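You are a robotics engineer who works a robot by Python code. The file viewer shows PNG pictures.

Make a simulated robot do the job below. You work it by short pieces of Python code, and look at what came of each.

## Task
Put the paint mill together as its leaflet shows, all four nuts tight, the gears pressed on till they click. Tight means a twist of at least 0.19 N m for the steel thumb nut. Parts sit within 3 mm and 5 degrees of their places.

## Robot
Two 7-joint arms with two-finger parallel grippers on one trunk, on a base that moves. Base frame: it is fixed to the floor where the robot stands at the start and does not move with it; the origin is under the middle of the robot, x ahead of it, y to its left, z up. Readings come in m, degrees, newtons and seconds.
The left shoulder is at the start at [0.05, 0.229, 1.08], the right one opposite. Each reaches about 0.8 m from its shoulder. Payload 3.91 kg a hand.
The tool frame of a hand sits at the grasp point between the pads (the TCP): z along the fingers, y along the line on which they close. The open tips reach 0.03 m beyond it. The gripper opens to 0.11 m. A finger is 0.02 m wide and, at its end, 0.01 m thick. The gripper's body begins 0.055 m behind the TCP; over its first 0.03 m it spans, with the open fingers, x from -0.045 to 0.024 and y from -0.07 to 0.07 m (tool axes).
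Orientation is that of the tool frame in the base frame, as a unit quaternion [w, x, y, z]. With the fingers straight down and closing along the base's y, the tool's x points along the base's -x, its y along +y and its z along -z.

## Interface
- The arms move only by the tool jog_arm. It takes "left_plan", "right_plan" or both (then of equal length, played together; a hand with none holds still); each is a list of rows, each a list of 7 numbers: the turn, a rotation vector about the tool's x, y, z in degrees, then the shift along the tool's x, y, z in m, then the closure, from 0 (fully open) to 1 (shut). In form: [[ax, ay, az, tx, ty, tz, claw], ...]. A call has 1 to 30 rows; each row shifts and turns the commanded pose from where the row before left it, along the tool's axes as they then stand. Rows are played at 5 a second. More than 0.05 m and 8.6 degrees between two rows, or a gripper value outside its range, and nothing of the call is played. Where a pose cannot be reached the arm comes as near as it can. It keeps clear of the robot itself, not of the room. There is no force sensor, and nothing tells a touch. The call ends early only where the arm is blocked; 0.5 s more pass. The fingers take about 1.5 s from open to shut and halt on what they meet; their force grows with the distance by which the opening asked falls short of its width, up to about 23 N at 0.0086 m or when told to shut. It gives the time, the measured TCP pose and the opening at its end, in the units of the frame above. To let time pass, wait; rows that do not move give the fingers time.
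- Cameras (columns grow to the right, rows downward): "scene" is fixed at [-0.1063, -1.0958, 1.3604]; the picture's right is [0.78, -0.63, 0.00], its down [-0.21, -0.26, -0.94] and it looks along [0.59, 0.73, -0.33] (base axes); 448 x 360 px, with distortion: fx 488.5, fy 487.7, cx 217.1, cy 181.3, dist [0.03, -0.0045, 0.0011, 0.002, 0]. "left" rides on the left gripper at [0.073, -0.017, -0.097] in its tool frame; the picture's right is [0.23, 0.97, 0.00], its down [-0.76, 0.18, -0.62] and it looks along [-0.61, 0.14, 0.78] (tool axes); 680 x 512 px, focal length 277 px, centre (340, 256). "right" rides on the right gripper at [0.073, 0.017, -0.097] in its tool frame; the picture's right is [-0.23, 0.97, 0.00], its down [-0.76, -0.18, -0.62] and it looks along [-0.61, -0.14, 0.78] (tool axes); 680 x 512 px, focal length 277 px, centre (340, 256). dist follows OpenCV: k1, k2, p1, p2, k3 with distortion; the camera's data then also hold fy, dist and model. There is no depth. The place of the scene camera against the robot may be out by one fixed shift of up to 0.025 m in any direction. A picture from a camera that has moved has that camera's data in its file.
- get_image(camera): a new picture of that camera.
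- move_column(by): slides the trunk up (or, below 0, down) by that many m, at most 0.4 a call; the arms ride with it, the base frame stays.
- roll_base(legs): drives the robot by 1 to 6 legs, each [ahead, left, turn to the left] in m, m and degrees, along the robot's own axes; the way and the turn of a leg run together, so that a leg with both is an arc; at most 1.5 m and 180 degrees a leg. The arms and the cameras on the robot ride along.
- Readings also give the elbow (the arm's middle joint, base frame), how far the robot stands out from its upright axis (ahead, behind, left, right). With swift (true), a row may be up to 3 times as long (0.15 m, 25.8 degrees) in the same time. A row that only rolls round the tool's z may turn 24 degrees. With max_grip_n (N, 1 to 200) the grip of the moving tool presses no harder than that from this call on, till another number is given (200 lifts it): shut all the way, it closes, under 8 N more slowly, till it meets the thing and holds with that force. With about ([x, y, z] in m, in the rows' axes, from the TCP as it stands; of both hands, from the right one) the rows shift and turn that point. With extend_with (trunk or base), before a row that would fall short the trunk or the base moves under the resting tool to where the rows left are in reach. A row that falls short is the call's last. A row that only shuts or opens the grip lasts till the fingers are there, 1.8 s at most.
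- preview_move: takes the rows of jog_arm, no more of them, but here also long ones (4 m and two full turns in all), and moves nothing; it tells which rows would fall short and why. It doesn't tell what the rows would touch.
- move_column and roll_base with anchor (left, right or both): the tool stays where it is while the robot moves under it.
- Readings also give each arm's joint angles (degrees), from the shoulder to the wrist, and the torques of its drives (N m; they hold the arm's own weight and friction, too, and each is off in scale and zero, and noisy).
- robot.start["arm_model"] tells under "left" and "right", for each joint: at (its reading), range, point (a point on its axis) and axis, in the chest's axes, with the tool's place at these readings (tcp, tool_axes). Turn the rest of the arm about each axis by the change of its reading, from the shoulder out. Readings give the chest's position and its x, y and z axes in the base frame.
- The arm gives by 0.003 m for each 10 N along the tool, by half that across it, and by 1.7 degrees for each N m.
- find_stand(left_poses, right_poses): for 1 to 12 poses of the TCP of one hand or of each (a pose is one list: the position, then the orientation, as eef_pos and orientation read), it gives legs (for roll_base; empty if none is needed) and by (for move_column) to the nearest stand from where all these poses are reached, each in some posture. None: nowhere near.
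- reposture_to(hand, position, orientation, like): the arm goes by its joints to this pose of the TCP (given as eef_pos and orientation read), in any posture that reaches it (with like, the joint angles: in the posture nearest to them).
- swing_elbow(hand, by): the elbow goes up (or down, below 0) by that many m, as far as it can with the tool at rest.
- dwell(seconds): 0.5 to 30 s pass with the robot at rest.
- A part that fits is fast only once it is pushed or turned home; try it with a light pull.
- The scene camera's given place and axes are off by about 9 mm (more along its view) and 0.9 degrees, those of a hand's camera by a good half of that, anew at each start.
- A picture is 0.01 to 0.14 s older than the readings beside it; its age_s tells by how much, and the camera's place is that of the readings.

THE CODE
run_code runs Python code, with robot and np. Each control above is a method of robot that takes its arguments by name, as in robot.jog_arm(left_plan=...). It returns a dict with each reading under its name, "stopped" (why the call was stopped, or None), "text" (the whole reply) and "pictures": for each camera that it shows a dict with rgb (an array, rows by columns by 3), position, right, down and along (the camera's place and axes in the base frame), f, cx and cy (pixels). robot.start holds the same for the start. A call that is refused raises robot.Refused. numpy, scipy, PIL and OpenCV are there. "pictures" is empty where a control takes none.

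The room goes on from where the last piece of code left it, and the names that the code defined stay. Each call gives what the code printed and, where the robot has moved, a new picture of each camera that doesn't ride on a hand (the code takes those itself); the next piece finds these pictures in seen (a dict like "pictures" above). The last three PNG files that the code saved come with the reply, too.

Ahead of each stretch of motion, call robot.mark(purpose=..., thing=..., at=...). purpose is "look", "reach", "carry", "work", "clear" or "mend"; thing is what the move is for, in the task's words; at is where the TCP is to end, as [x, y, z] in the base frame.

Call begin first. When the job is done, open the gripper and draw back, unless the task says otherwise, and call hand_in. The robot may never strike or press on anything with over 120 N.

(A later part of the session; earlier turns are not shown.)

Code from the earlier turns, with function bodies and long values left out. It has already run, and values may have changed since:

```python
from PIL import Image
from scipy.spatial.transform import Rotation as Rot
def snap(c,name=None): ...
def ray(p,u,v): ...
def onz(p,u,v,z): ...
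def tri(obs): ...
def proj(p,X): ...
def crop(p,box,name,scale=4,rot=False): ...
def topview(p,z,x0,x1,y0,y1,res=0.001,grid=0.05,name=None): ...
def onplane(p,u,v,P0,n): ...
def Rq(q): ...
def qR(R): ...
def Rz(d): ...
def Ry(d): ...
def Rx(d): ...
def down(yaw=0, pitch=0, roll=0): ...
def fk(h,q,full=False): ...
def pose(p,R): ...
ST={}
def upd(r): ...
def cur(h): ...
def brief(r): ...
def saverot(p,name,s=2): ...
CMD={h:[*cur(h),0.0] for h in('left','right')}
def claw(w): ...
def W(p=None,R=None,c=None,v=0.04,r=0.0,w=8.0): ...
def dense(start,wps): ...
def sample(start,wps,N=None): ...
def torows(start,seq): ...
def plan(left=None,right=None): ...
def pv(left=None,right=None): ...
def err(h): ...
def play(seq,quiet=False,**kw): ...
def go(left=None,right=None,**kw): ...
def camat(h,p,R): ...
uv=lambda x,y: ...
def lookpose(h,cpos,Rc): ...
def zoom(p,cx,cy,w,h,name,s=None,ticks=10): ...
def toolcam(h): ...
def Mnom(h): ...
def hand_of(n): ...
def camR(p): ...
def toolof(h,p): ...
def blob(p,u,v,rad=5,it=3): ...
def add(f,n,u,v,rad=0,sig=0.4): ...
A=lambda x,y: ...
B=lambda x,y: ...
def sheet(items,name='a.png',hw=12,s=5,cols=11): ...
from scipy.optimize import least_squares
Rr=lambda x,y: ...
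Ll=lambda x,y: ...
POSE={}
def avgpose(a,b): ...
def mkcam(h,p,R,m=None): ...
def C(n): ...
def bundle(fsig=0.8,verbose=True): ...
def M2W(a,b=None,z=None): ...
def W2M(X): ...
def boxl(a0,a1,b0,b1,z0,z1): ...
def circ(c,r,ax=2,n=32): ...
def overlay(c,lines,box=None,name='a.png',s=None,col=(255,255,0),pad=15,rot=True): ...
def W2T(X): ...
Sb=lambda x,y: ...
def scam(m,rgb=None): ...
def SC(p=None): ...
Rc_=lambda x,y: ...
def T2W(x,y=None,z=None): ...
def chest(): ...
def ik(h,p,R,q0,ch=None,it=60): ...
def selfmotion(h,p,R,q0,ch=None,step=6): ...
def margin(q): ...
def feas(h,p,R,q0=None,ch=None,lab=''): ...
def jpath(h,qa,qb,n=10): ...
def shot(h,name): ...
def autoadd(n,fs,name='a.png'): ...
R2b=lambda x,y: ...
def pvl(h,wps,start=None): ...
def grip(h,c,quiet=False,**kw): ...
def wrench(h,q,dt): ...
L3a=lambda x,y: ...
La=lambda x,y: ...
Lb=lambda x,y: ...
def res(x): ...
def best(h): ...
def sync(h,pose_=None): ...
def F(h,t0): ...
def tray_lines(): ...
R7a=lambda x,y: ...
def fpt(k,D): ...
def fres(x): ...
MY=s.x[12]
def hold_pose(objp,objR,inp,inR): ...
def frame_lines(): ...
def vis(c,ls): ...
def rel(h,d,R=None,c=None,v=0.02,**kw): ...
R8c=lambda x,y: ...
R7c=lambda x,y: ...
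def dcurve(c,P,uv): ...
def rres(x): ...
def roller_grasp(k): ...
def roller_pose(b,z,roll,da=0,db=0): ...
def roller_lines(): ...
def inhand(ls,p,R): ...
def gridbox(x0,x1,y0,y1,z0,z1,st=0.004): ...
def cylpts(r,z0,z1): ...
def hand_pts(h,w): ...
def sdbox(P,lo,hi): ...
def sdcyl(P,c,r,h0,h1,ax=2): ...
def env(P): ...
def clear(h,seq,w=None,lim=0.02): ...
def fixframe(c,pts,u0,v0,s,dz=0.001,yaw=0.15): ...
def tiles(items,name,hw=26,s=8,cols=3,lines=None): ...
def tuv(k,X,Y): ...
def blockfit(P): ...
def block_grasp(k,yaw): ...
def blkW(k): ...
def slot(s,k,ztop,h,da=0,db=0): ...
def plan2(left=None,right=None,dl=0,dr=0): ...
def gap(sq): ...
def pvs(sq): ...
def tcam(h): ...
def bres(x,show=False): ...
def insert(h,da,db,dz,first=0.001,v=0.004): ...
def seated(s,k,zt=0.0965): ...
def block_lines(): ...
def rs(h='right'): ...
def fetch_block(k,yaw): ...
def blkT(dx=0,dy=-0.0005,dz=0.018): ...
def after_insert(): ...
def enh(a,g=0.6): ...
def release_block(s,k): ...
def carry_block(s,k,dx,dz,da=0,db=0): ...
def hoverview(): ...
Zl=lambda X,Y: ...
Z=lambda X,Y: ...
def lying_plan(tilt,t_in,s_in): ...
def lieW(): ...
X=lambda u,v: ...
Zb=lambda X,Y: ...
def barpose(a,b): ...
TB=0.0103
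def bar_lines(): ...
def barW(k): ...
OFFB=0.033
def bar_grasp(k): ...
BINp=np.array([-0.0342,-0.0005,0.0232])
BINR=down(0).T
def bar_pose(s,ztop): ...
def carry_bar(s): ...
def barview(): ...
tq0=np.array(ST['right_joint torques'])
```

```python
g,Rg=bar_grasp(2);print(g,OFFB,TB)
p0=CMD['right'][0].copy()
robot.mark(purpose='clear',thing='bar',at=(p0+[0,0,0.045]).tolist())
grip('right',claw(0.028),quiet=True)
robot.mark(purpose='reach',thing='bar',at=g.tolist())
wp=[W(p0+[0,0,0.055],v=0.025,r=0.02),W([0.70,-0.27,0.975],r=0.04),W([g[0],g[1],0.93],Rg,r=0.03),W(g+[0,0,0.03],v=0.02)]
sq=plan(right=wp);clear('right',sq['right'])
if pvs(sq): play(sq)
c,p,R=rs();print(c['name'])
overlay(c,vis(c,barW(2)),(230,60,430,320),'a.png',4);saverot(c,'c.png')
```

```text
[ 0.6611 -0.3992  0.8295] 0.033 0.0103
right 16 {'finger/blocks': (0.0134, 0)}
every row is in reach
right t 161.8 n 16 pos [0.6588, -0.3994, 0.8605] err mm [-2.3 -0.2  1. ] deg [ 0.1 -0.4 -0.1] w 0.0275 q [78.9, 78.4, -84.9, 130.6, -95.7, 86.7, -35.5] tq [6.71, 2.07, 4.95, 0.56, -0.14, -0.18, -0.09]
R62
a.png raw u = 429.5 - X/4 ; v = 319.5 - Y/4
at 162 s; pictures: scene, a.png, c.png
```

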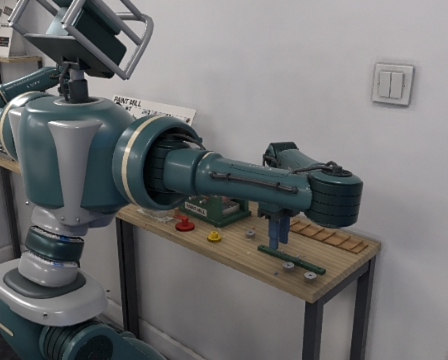

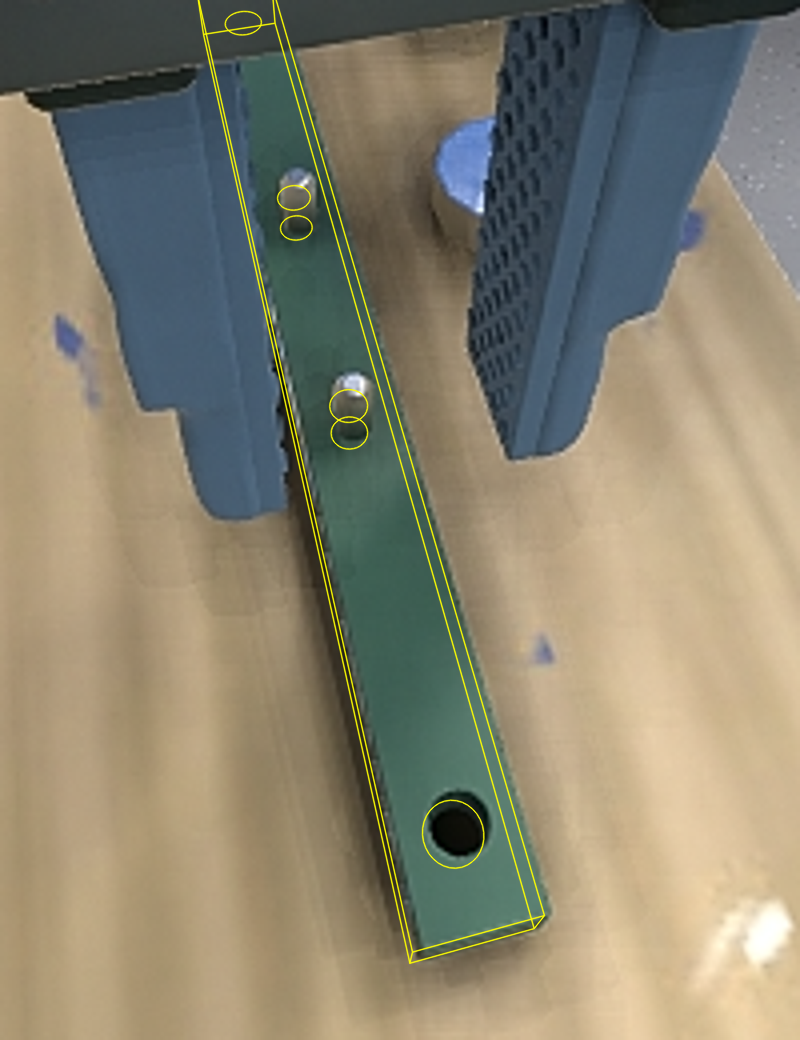

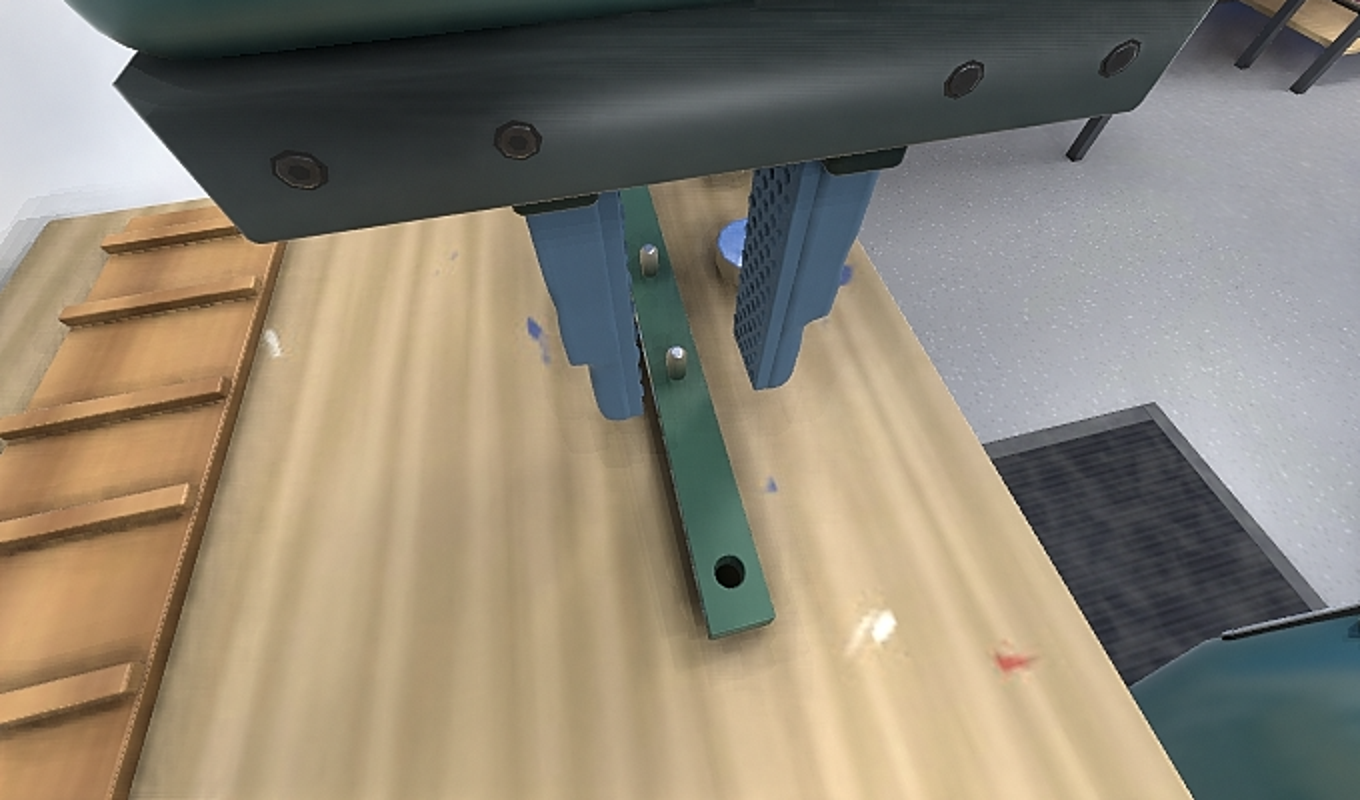

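```python
go(right=[W(g+[0.001,-0.001,0],v=0.012)])
grip('right',1.0)
c,p,R=rs();print(c['name'])
overlay(c,vis(c,[(l@BINR.T+BINp)@R.T+p for l in bar_lines()]),(230,60,430,320),'a.png',4)
Image.fromarray(enh(zoom(c,312,135,90,100,None,10),0.7)).save('b.png')
```

```text
right t 163.0 n 4 pos [0.6617, -0.4018, 0.8307] err mm [-0.4 -1.6  1.2] deg [ 0.3 -0.2 -0.1] w 0.0275 q [75.1, 77.8, -87.1, 129.3, -100.0, 82.7, -35.6] tq [6.82, 1.84, 4.95, 1.42, -0.12, -0.16, 0.0]
right t 163.5 n 1 pos [0.6616, -0.4017, 0.8307] err mm [-0.5 -1.5  1.2] deg [ 0.3 -0.2 -0.1] w 0.0157 q [75.1, 77.8, -87.1, 129.3, -100.0, 82.7, -35.6] tq [7.2, 1.81, 5.08, 0.96, 0.0, 0.01, -0.05]
R63
a.png raw u = 429.5 - X/4 ; v = 319.5 - Y/4
None raw u = 356.5 - X/10 ; v = 184.5 - Y/10
at 164 s; pictures: scene, a.png, b.png
```

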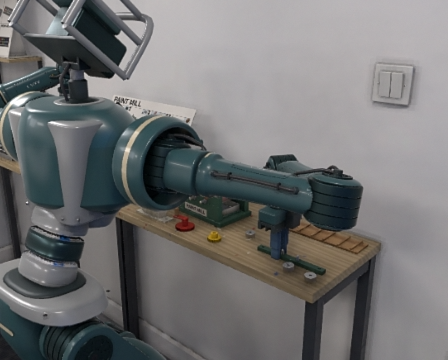

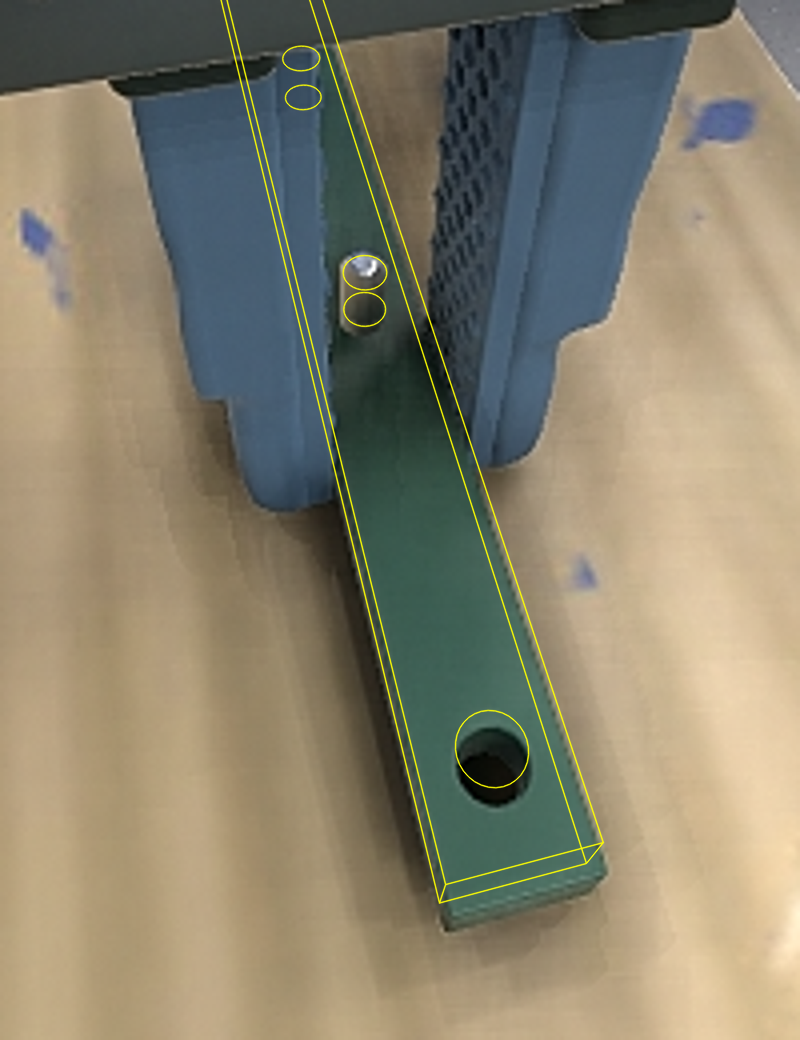

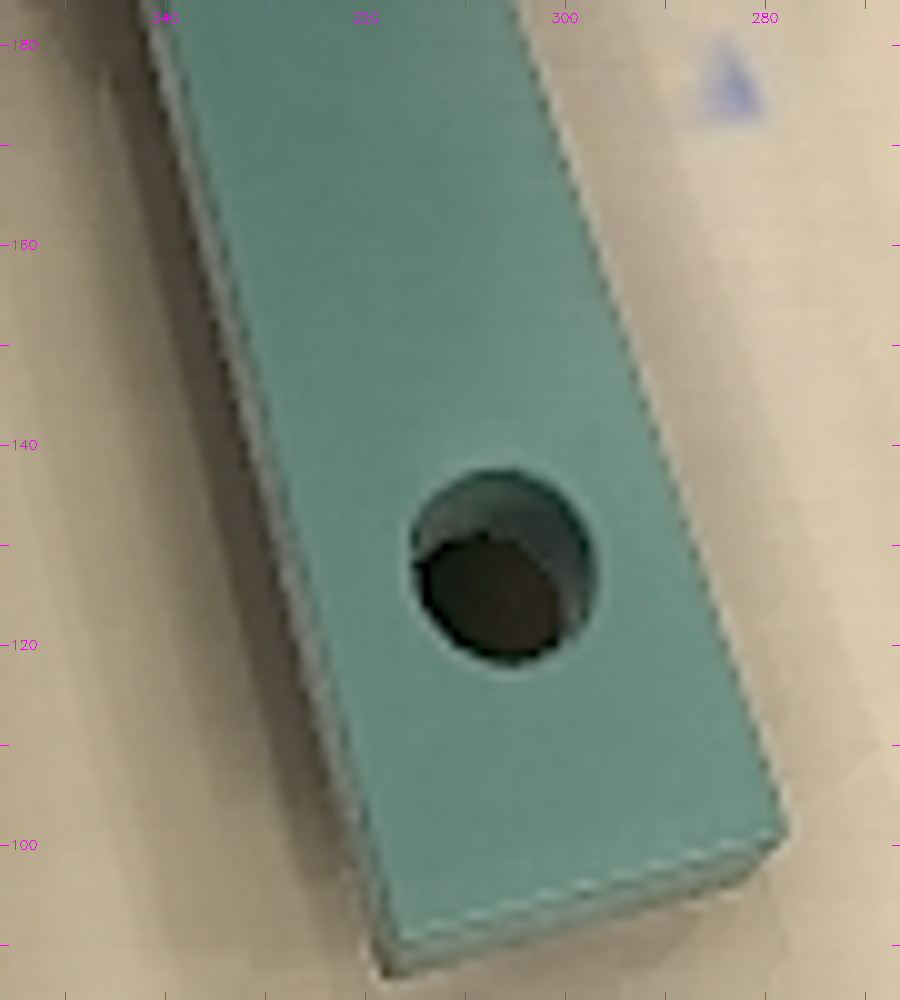

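```python
tc=tcam('right')
h1=onz(tc,356.5-48.6,184.5-52.1,0.0232);h2=onz(tc,356.5-50.4,184.5-56.8,0.0232);print(h1,h2,h2-h1)
BINp1=BINp.copy();BINp=BINp+(h2-h1)
c,p,R=carry_bar(-1)
```

```text
[0.0439 0.0001 0.0232] [ 0.0458 -0.0001  0.0232] [ 0.0019 -0.0002  0.    ]
right 14 {}
every row is in reach
right t 167.9 n 14 pos [0.6524, -0.0624, 0.9575] err mm [0.8 0.6 2.6] deg [0.2 0.  0.2] w 0.0156 q [96.8, 11.0, -84.5, 98.7, -82.3, 95.4, 4.3] tq [14.03, 1.14, 6.96, -0.24, -0.11, -0.07, -0.02]
R64 [-0.0517  0.001   0.1373] [-0.024   0.1857  0.1542]
a.png raw u = 429.5 - X/4 ; v = 319.5 - Y/4
None raw u = 356.5 - X/10 ; v = 184.5 - Y/10
at 168 s; pictures: scene, a.png, b.png, c.png
```

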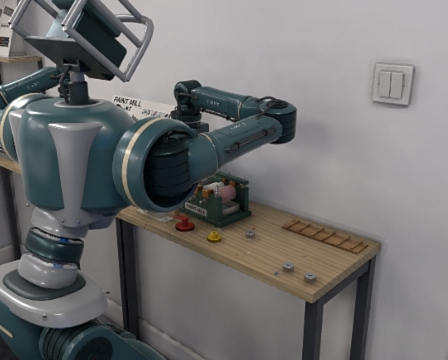

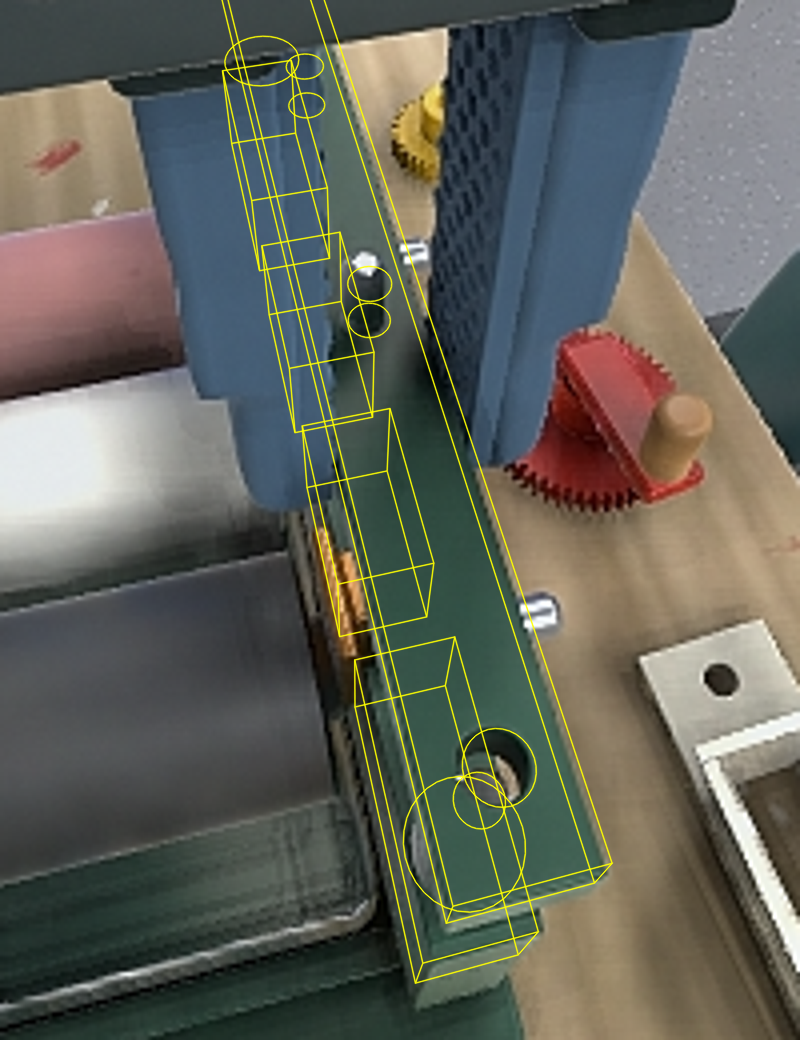

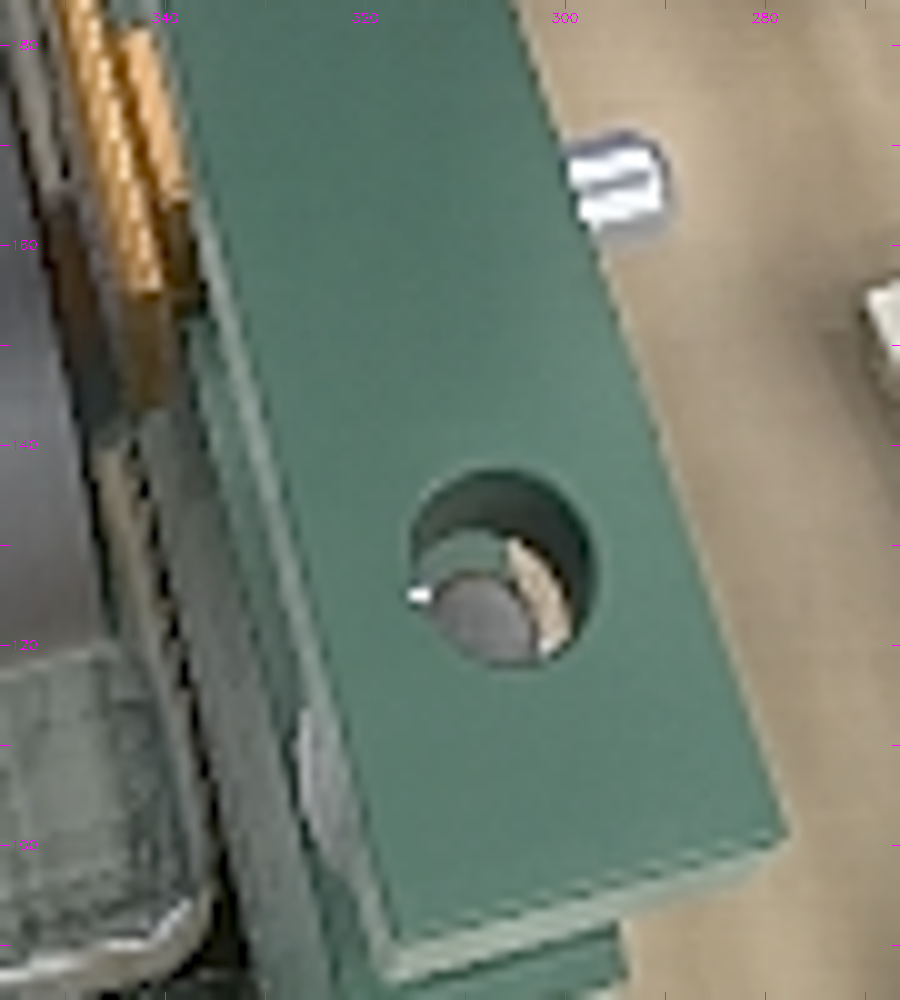

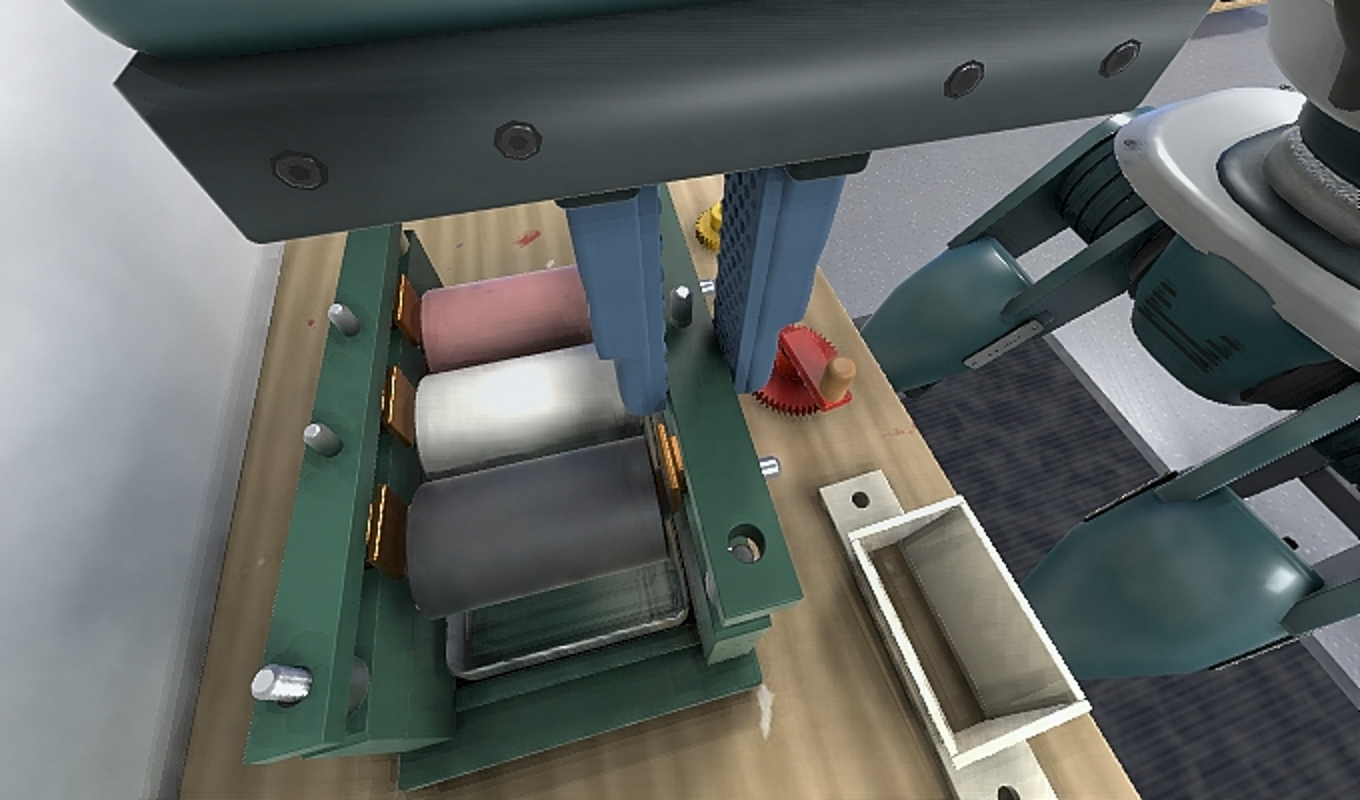

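```python
insert('right',0.0002,-0.0007,0.0305,v=0.005)
c,p,R=barview()
```

```text
right t 169.9 n 8 pos [0.6512, -0.0634, 0.9344] err mm [-0.7  0.3 10. ] deg [-0.1 -0.1 -0.2] w 0.0156 q [94.6, 11.4, -86.5, 99.6, -84.9, 93.6, 4.8] tq [8.65, -0.05, 1.88, -0.11, -0.62, -1.02, -0.03]
force (mill axes) [  1.4   4.5 -18.2] [ 0.11 -0.16  0.01]
R65 [-0.0522 -0.0008  0.114 ] [ 0.0927 -0.0336 -0.246 ]
a.png raw u = 429.5 - X/4 ; v = 319.5 - Y/4
None raw u = 356.5 - X/10 ; v = 184.5 - Y/10
at 170 s; pictures: scene, a.png, b.png, c.png
```

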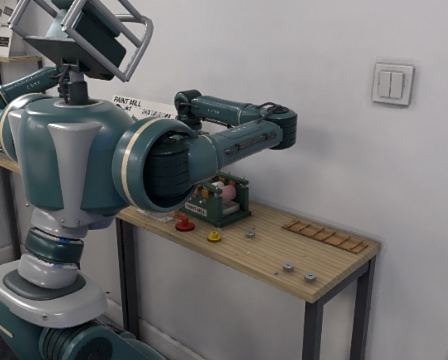

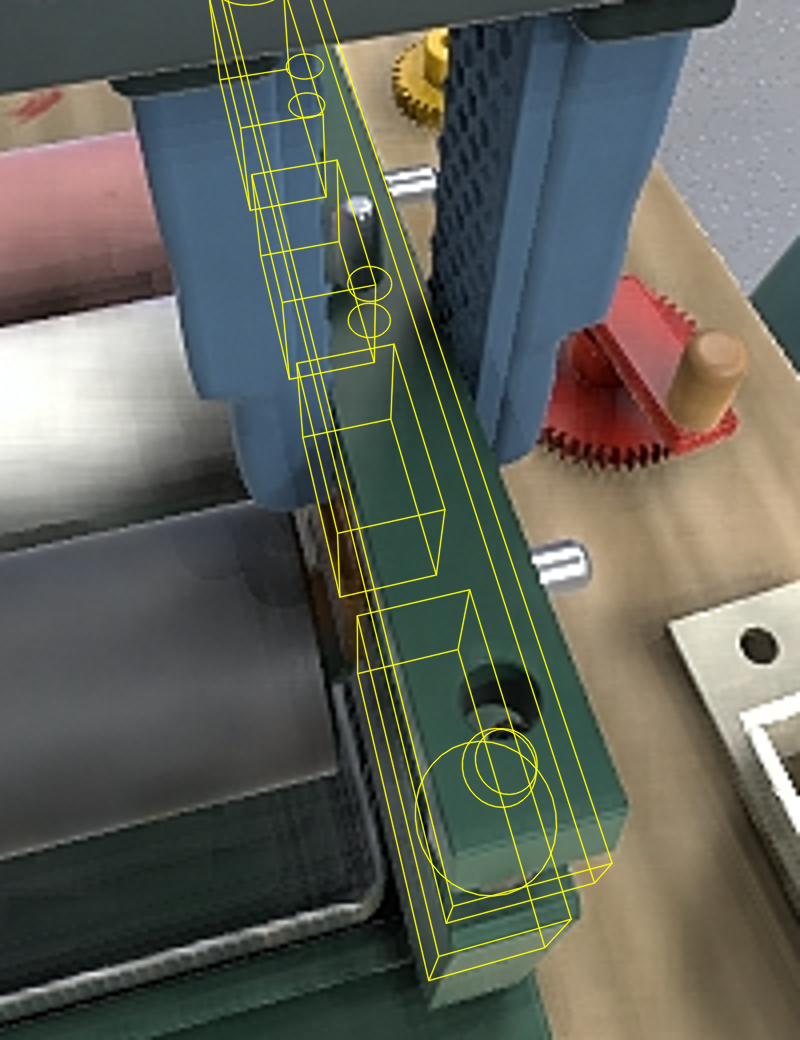

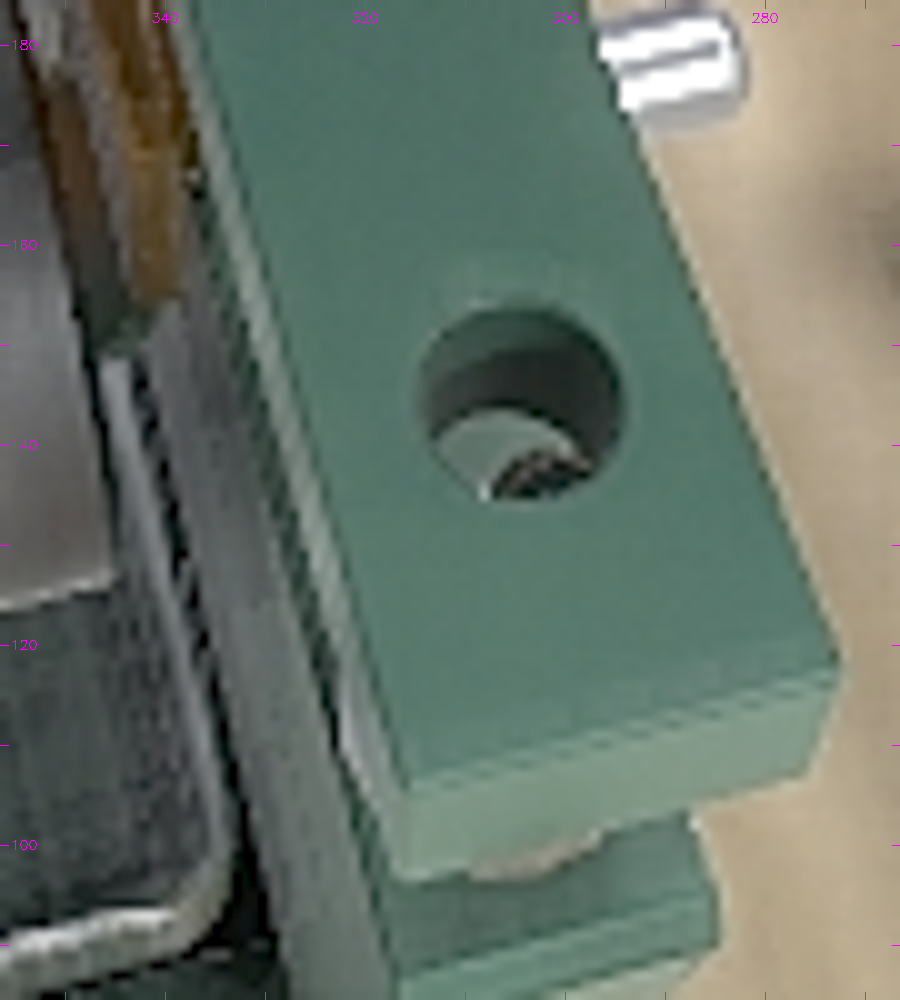

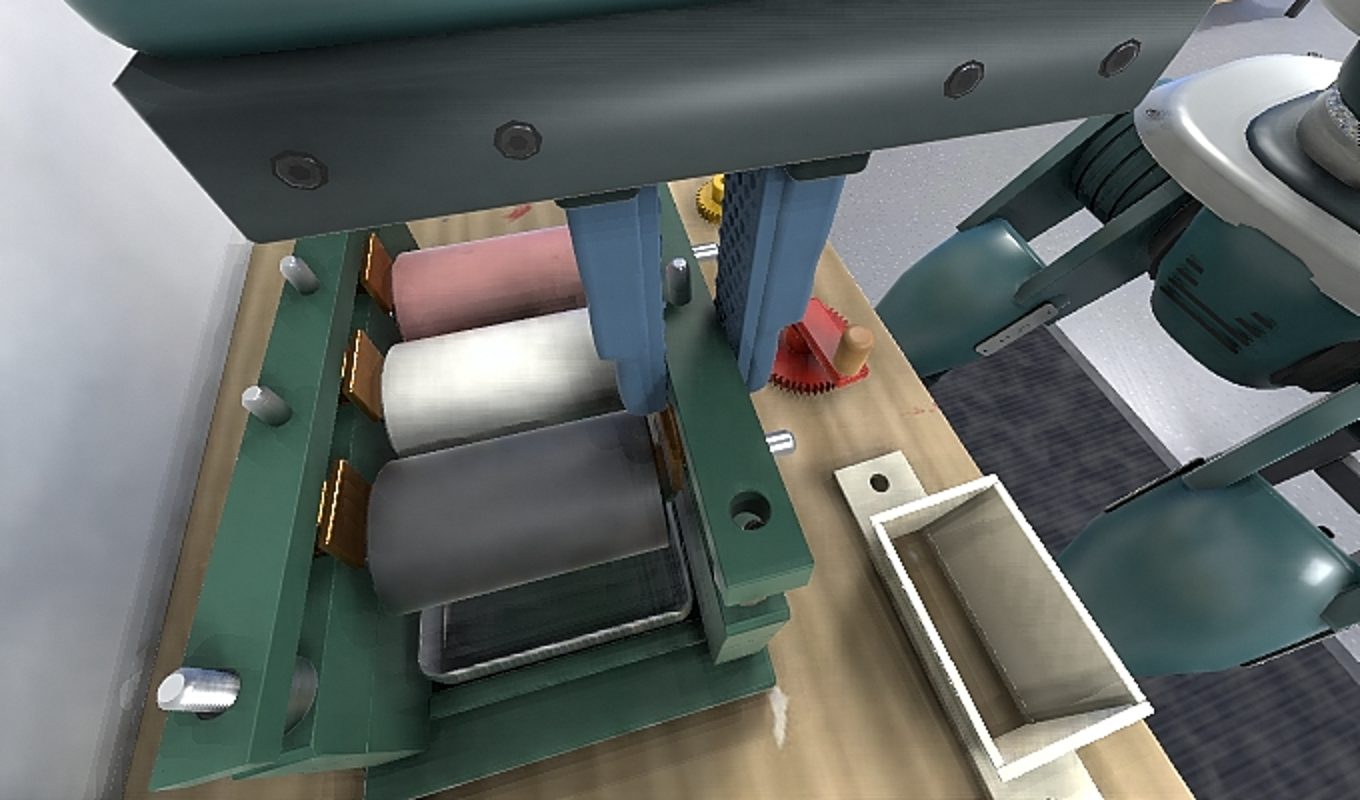

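```python
s=SC()
uv_=proj(s,M2W(-0.05,0,0.11))[0];print(uv_)
im=Image.fromarray(s['rgb']).crop((int(uv_[0]-45),int(uv_[1]-35),int(uv_[0]+55),int(uv_[1]+45))).resize((1200,960),Image.BICUBIC);im.save('a.png')
tc=tcam('right')
c65=C('R65');c64=C('R64')
# points on the bar (bar frame: x along tool x, z up -> use BINR)
h0=onz(tc,356.5-50.4,184.5-56.8,0.0232)
k1=onz(tc,356.5-39.8,184.5-94.0,0.0232);k2=onz(tc,356.5-78.6,184.5-82.5,0.0232);print(h0,k1,k2)
Image.fromarray(enh(zoom(c65,340,255,60,70,None,14),0.7)).save('b.png');Image.fromarray(enh(zoom(c64,340,255,60,70,None,14),0.7)).save('c.png')
```

```text
[197.0263 180.3651]
[ 0.0458 -0.0001  0.0232] [0.0574 0.0077 0.0232] [ 0.0571 -0.0079  0.0232]
None raw u = 369.5 - X/14 ; v = 289.5 - Y/14
None raw u = 369.5 - X/14 ; v = 289.5 - Y/14
at 170 s; pictures: a.png, b.png, c.png
```

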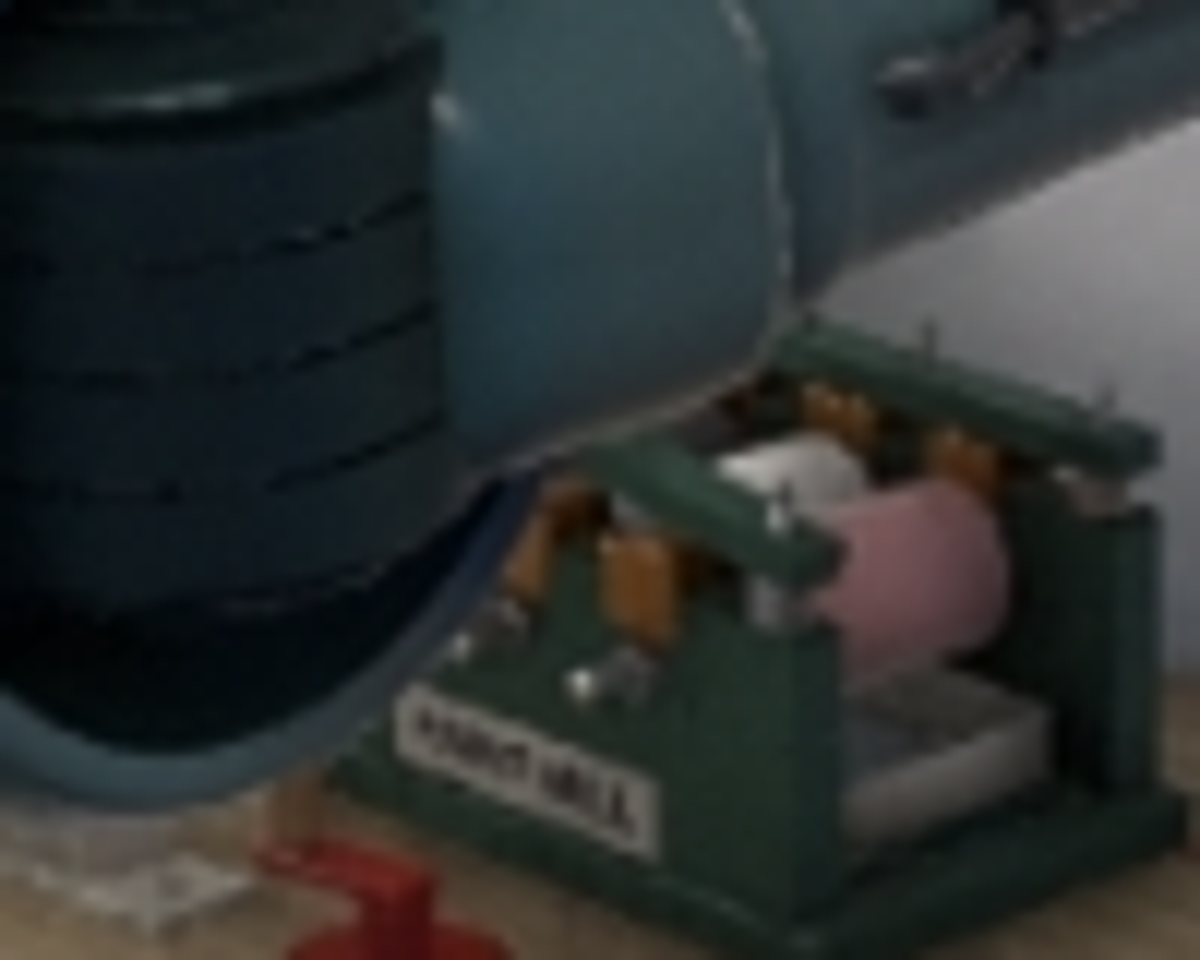

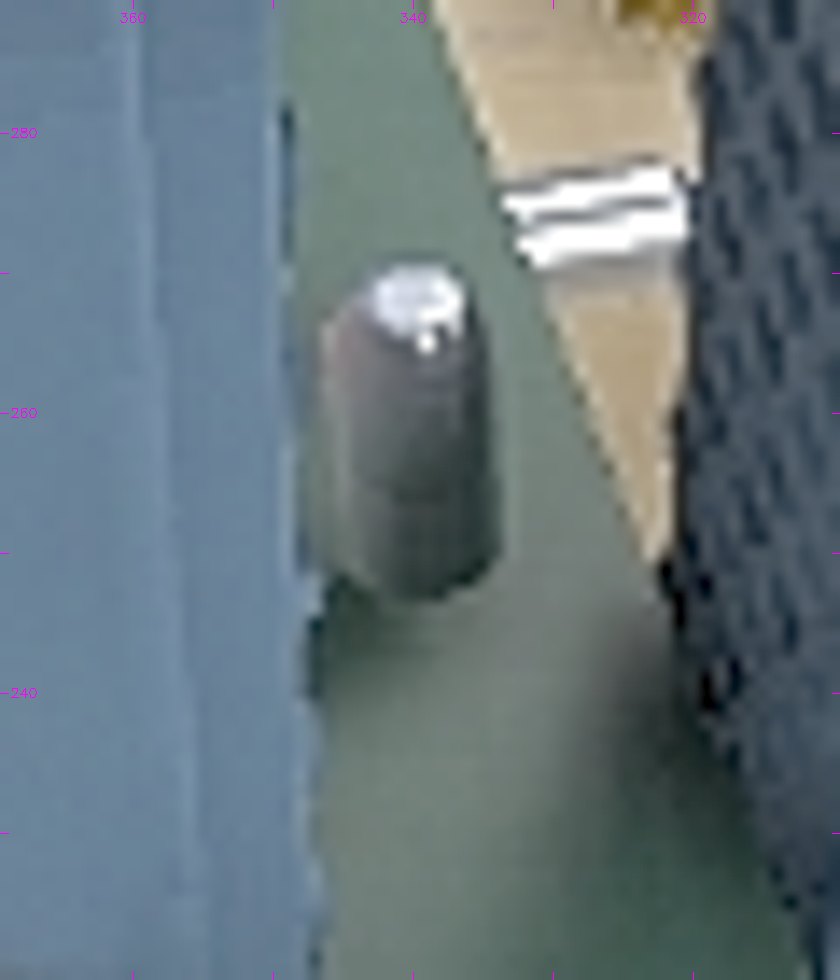

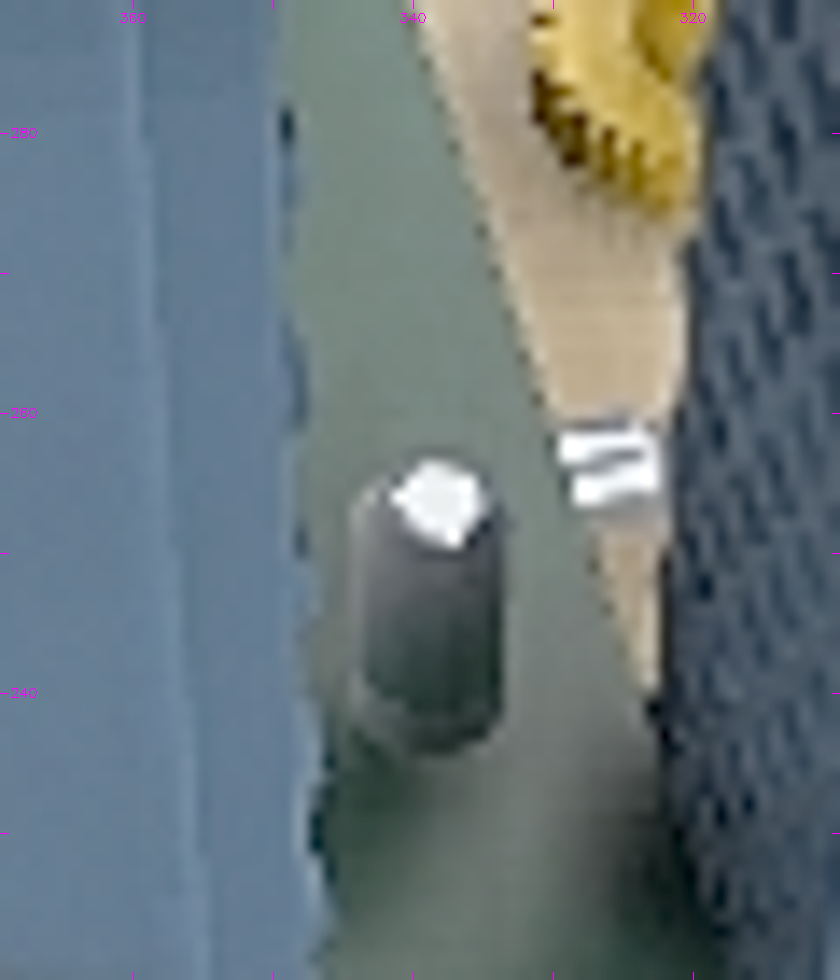

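```python
def tobar(P,inp=None,inR=None): 
    inp=BINp if inp is None else inp;inR=BINR if inR is None else inR
    return (np.array(P)-inp)@inR
pin0=onz(tc,369.5-440/14,289.5-497/14,0.0232-0.012);pb0=onz(tc,369.5-432/14,289.5-700/14,0.0232)
print(tobar(pin0),tobar(pb0),tobar(h0),tobar(k1),tobar(k2))
P0=np.array([h0,k1,k2,pin0,pb0])
U=np.array([[356.5-52.2,184.5-40.5],[356.5-41,184.5-79],[356.5-84,184.5-66.2],[369.5-416/14,289.5-300/14],[369.5-420/14,289.5-546/14]])
def rr(x):
    Rm=Rot.from_rotvec(np.radians([x[3],x[4],x[5]])).as_matrix();return np.concatenate([(proj(tc,(P0-[0,0,0.0283])@Rm.T+[0,0,0.0283]+x[:3])-U).ravel()/0.5,[x[1]/0.0002,x[3]/0.3,x[5]/0.2]])
r=least_squares(rr,np.zeros(6),x_scale=[.001]*3+[1]*3);x=r.x;print(x,r.fun.round(1))
Rm=Rot.from_rotvec(np.radians(x[3:])).as_matrix();BINp2=Rm@(BINp-[0,0,0.0283])+[0,0,0.0283]+x[:3];BINR2=Rm@BINR
p,R=POSE['R65']
for nm,q in(('near top',[-0.0782,0,0]),('near bot',[-0.0782,0,-TB]),('far top',[0.0782,0,0]),('far bot',[0.0782,0,-TB])): print(nm,W2M(p+R@(BINp2+BINR2@q)))
overlay(c65,vis(c65,[(l@BINR2.T+BINp2)@R.T+p for l in bar_lines()]+[M2W(l) for l in frame_lines()]),(230,60,430,320),'a.png',4)
```

```text
[-0.0206  0.0004  0.012 ] [-0.0209  0.0008  0.    ] [-0.0781  0.0006  0.    ] [-0.0897  0.0084  0.    ] [-0.0894 -0.0073  0.    ]
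[-0.0013  0.     -0.0086  0.0392  6.9259 -0.0607] [-0.   0.2  0.1  0.3  0.  -0.5 -0.3  0.2 -0.  -0.2  0.1  0.1 -0.3]
near top [-0.0519  0.0752  0.128 ]
near bot [-0.0519  0.0764  0.1178]
far top [-0.0524 -0.0801  0.1093]
far bot [-0.0524 -0.0789  0.099 ]
a.png raw u = 429.5 - X/4 ; v = 319.5 - Y/4
at 170 s; pictures: a.png
```

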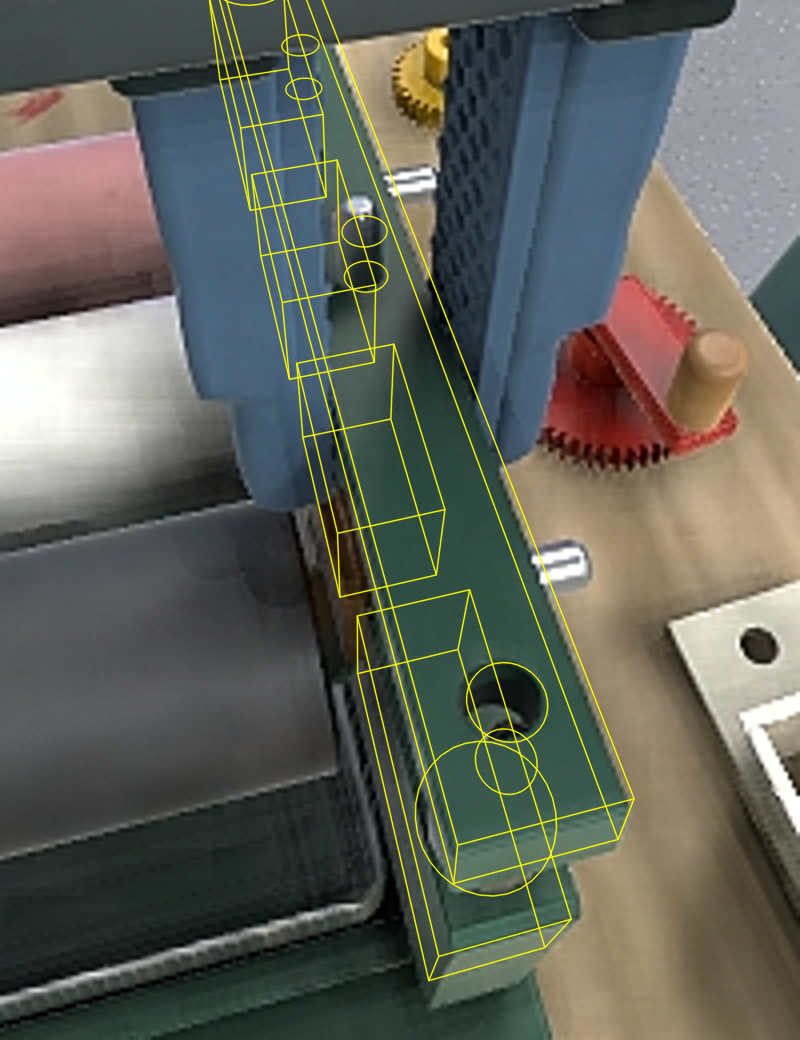

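```python
BINp,BINR=BINp2,BINR2
def barcmd(nb,tilt):
    "near hole bottom at nb (mill), near end up by tilt deg"
    Rb=Rz(MY)@Rx(tilt)@Rz(-90);pb=M2W(np.array(nb))-Rb@[-0.0782,0,-TB]
    p,R=hold_pose(pb,Rb,BINp,BINR);return p-np.array([0,0.0004,0.0025]),R
pa,Ra=barcmd([-0.0519,0.0766,0.1200],6.5);pb_,Rb_=barcmd([-0.0518,0.0783,0.1220],1.5)
print(CMD['right'][0],pa,pb_,Rot.from_matrix(Rb_@CMD['right'][1].T).as_rotvec(degrees=True))
robot.mark(purpose='mend',thing='bar',at=pb_.tolist())
go(right=[W(pa,Ra,v=0.006,r=0.001),W(pb_,Rb_,v=0.004,w=2)])
print(F('right',tq0))
c,p,R=barview()
for nm,q in(('near top',[-0.0782,0,0]),('near bot',[-0.0782,0,-TB]),('far top',[0.0782,0,0]),('far bot',[0.0782,0,-TB])): print(nm,W2M(p+R@(BINp+BINR@q)))
```

```text
[ 0.6519 -0.0637  0.9244] [ 0.6515 -0.0638  0.9341] [ 0.6513 -0.0602  0.9399] [-5.4081 -0.44   -0.0612]
right t 171.3 n 6 pos [0.6508, -0.0609, 0.9419] err mm [-0.5 -0.7  2. ] deg [ 0.3 -0.2 -0.1] w 0.0156 q [96.6, 7.8, -87.4, 96.2, -82.9, 97.8, 5.1] tq [14.51, 0.08, 7.23, -0.35, -0.01, -0.33, -0.03]
(array([ 0.3243,  2.9041, -0.6827]), array([-0.2484,  0.2385, -0.0048]))
R66 [-0.0531 -0.0015  0.1286] [ 0.2733  1.8195 -0.148 ]
a.png raw u = 429.5 - X/4 ; v = 319.5 - Y/4
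None raw u = 356.5 - X/10 ; v = 184.5 - Y/10
near top [-0.0529  0.0767  0.131 ]
near bot [-0.0528  0.077   0.1207]
far top [-0.0533 -0.0796  0.1261]
far bot [-0.0533 -0.0793  0.1158]
at 171 s; pictures: scene, a.png, b.png, c.png
```

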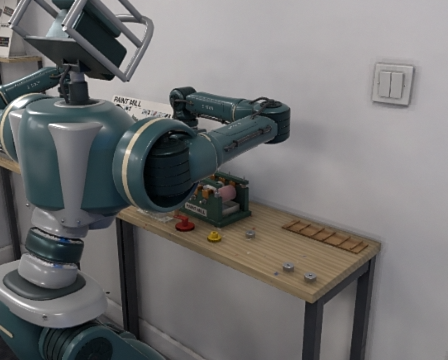

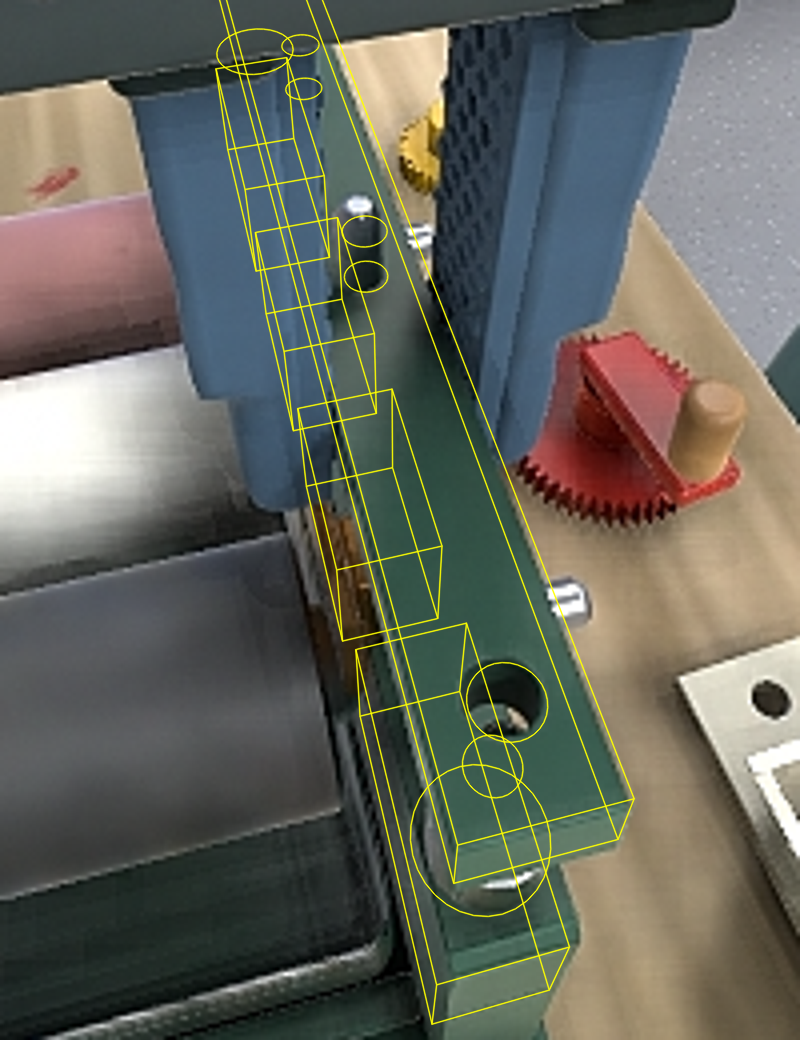

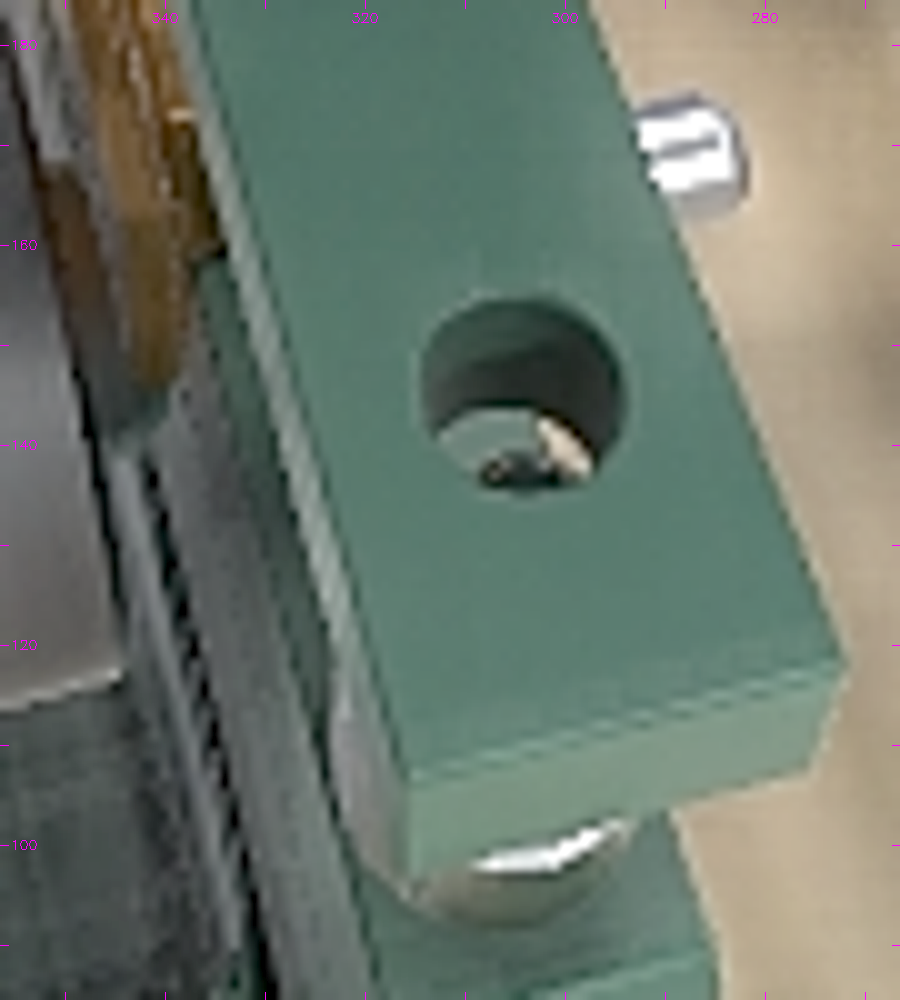

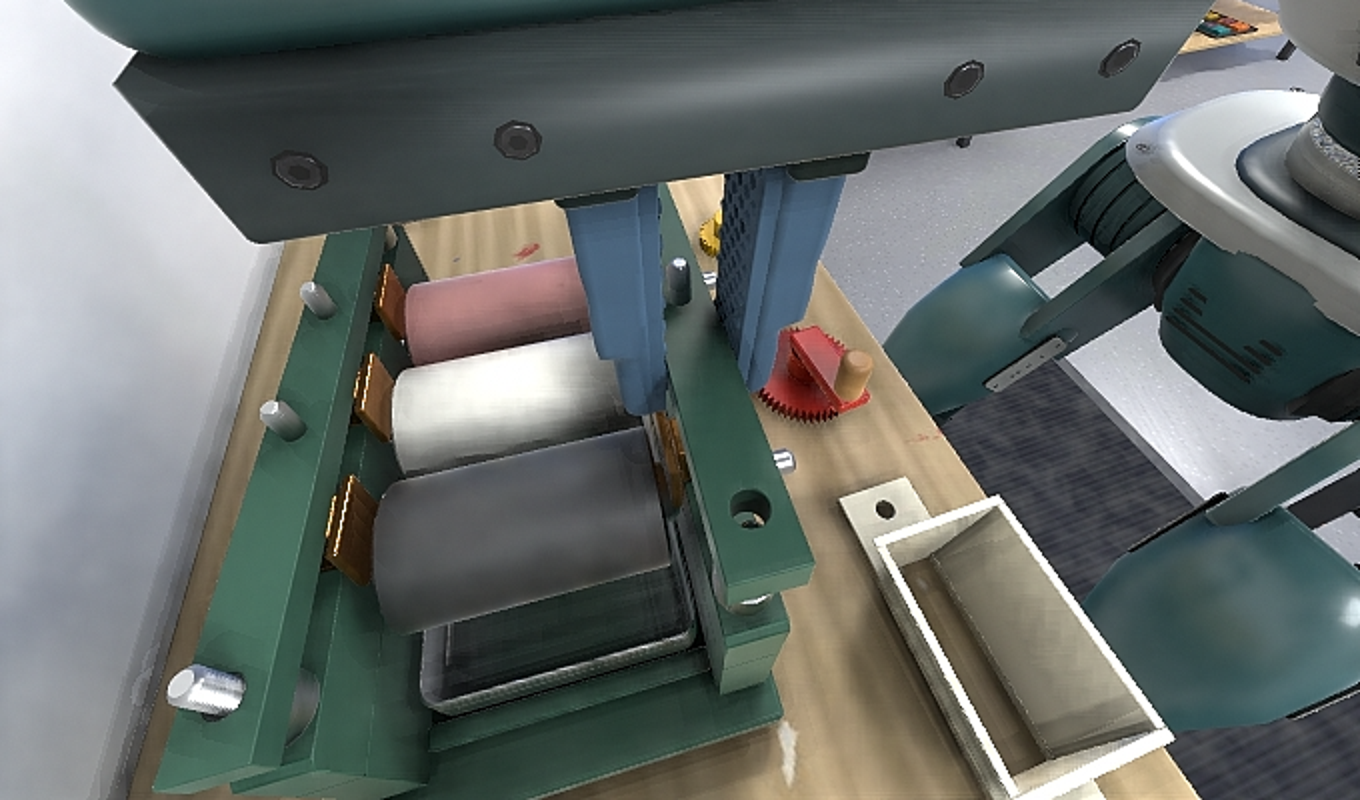

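```python
insert('right',-0.0008,0.0004,0.008,first=0.0005,v=0.002)
c,p,R=barview()
```

```text
right t 172.9 n 6 pos [0.6509, -0.0617, 0.9349] err mm [ 0.4 -1.8  3. ] deg [-0.3 -0.3  0. ] w 0.0156 q [96.2, 7.4, -88.2, 96.0, -83.4, 97.8, 5.1] tq [13.24, 0.05, 7.15, -0.52, -0.25, -0.8, -0.02]
force (mill axes) [ 1.   1.4 -2.7] [ 0.18  0.03 -0.01]
R67 [-0.0533 -0.0018  0.1223] [ 0.3056  1.147  -0.0482]
a.png raw u = 429.5 - X/4 ; v = 319.5 - Y/4
None raw u = 356.5 - X/10 ; v = 184.5 - Y/10
at 173 s; pictures: scene, a.png, b.png, c.png
```

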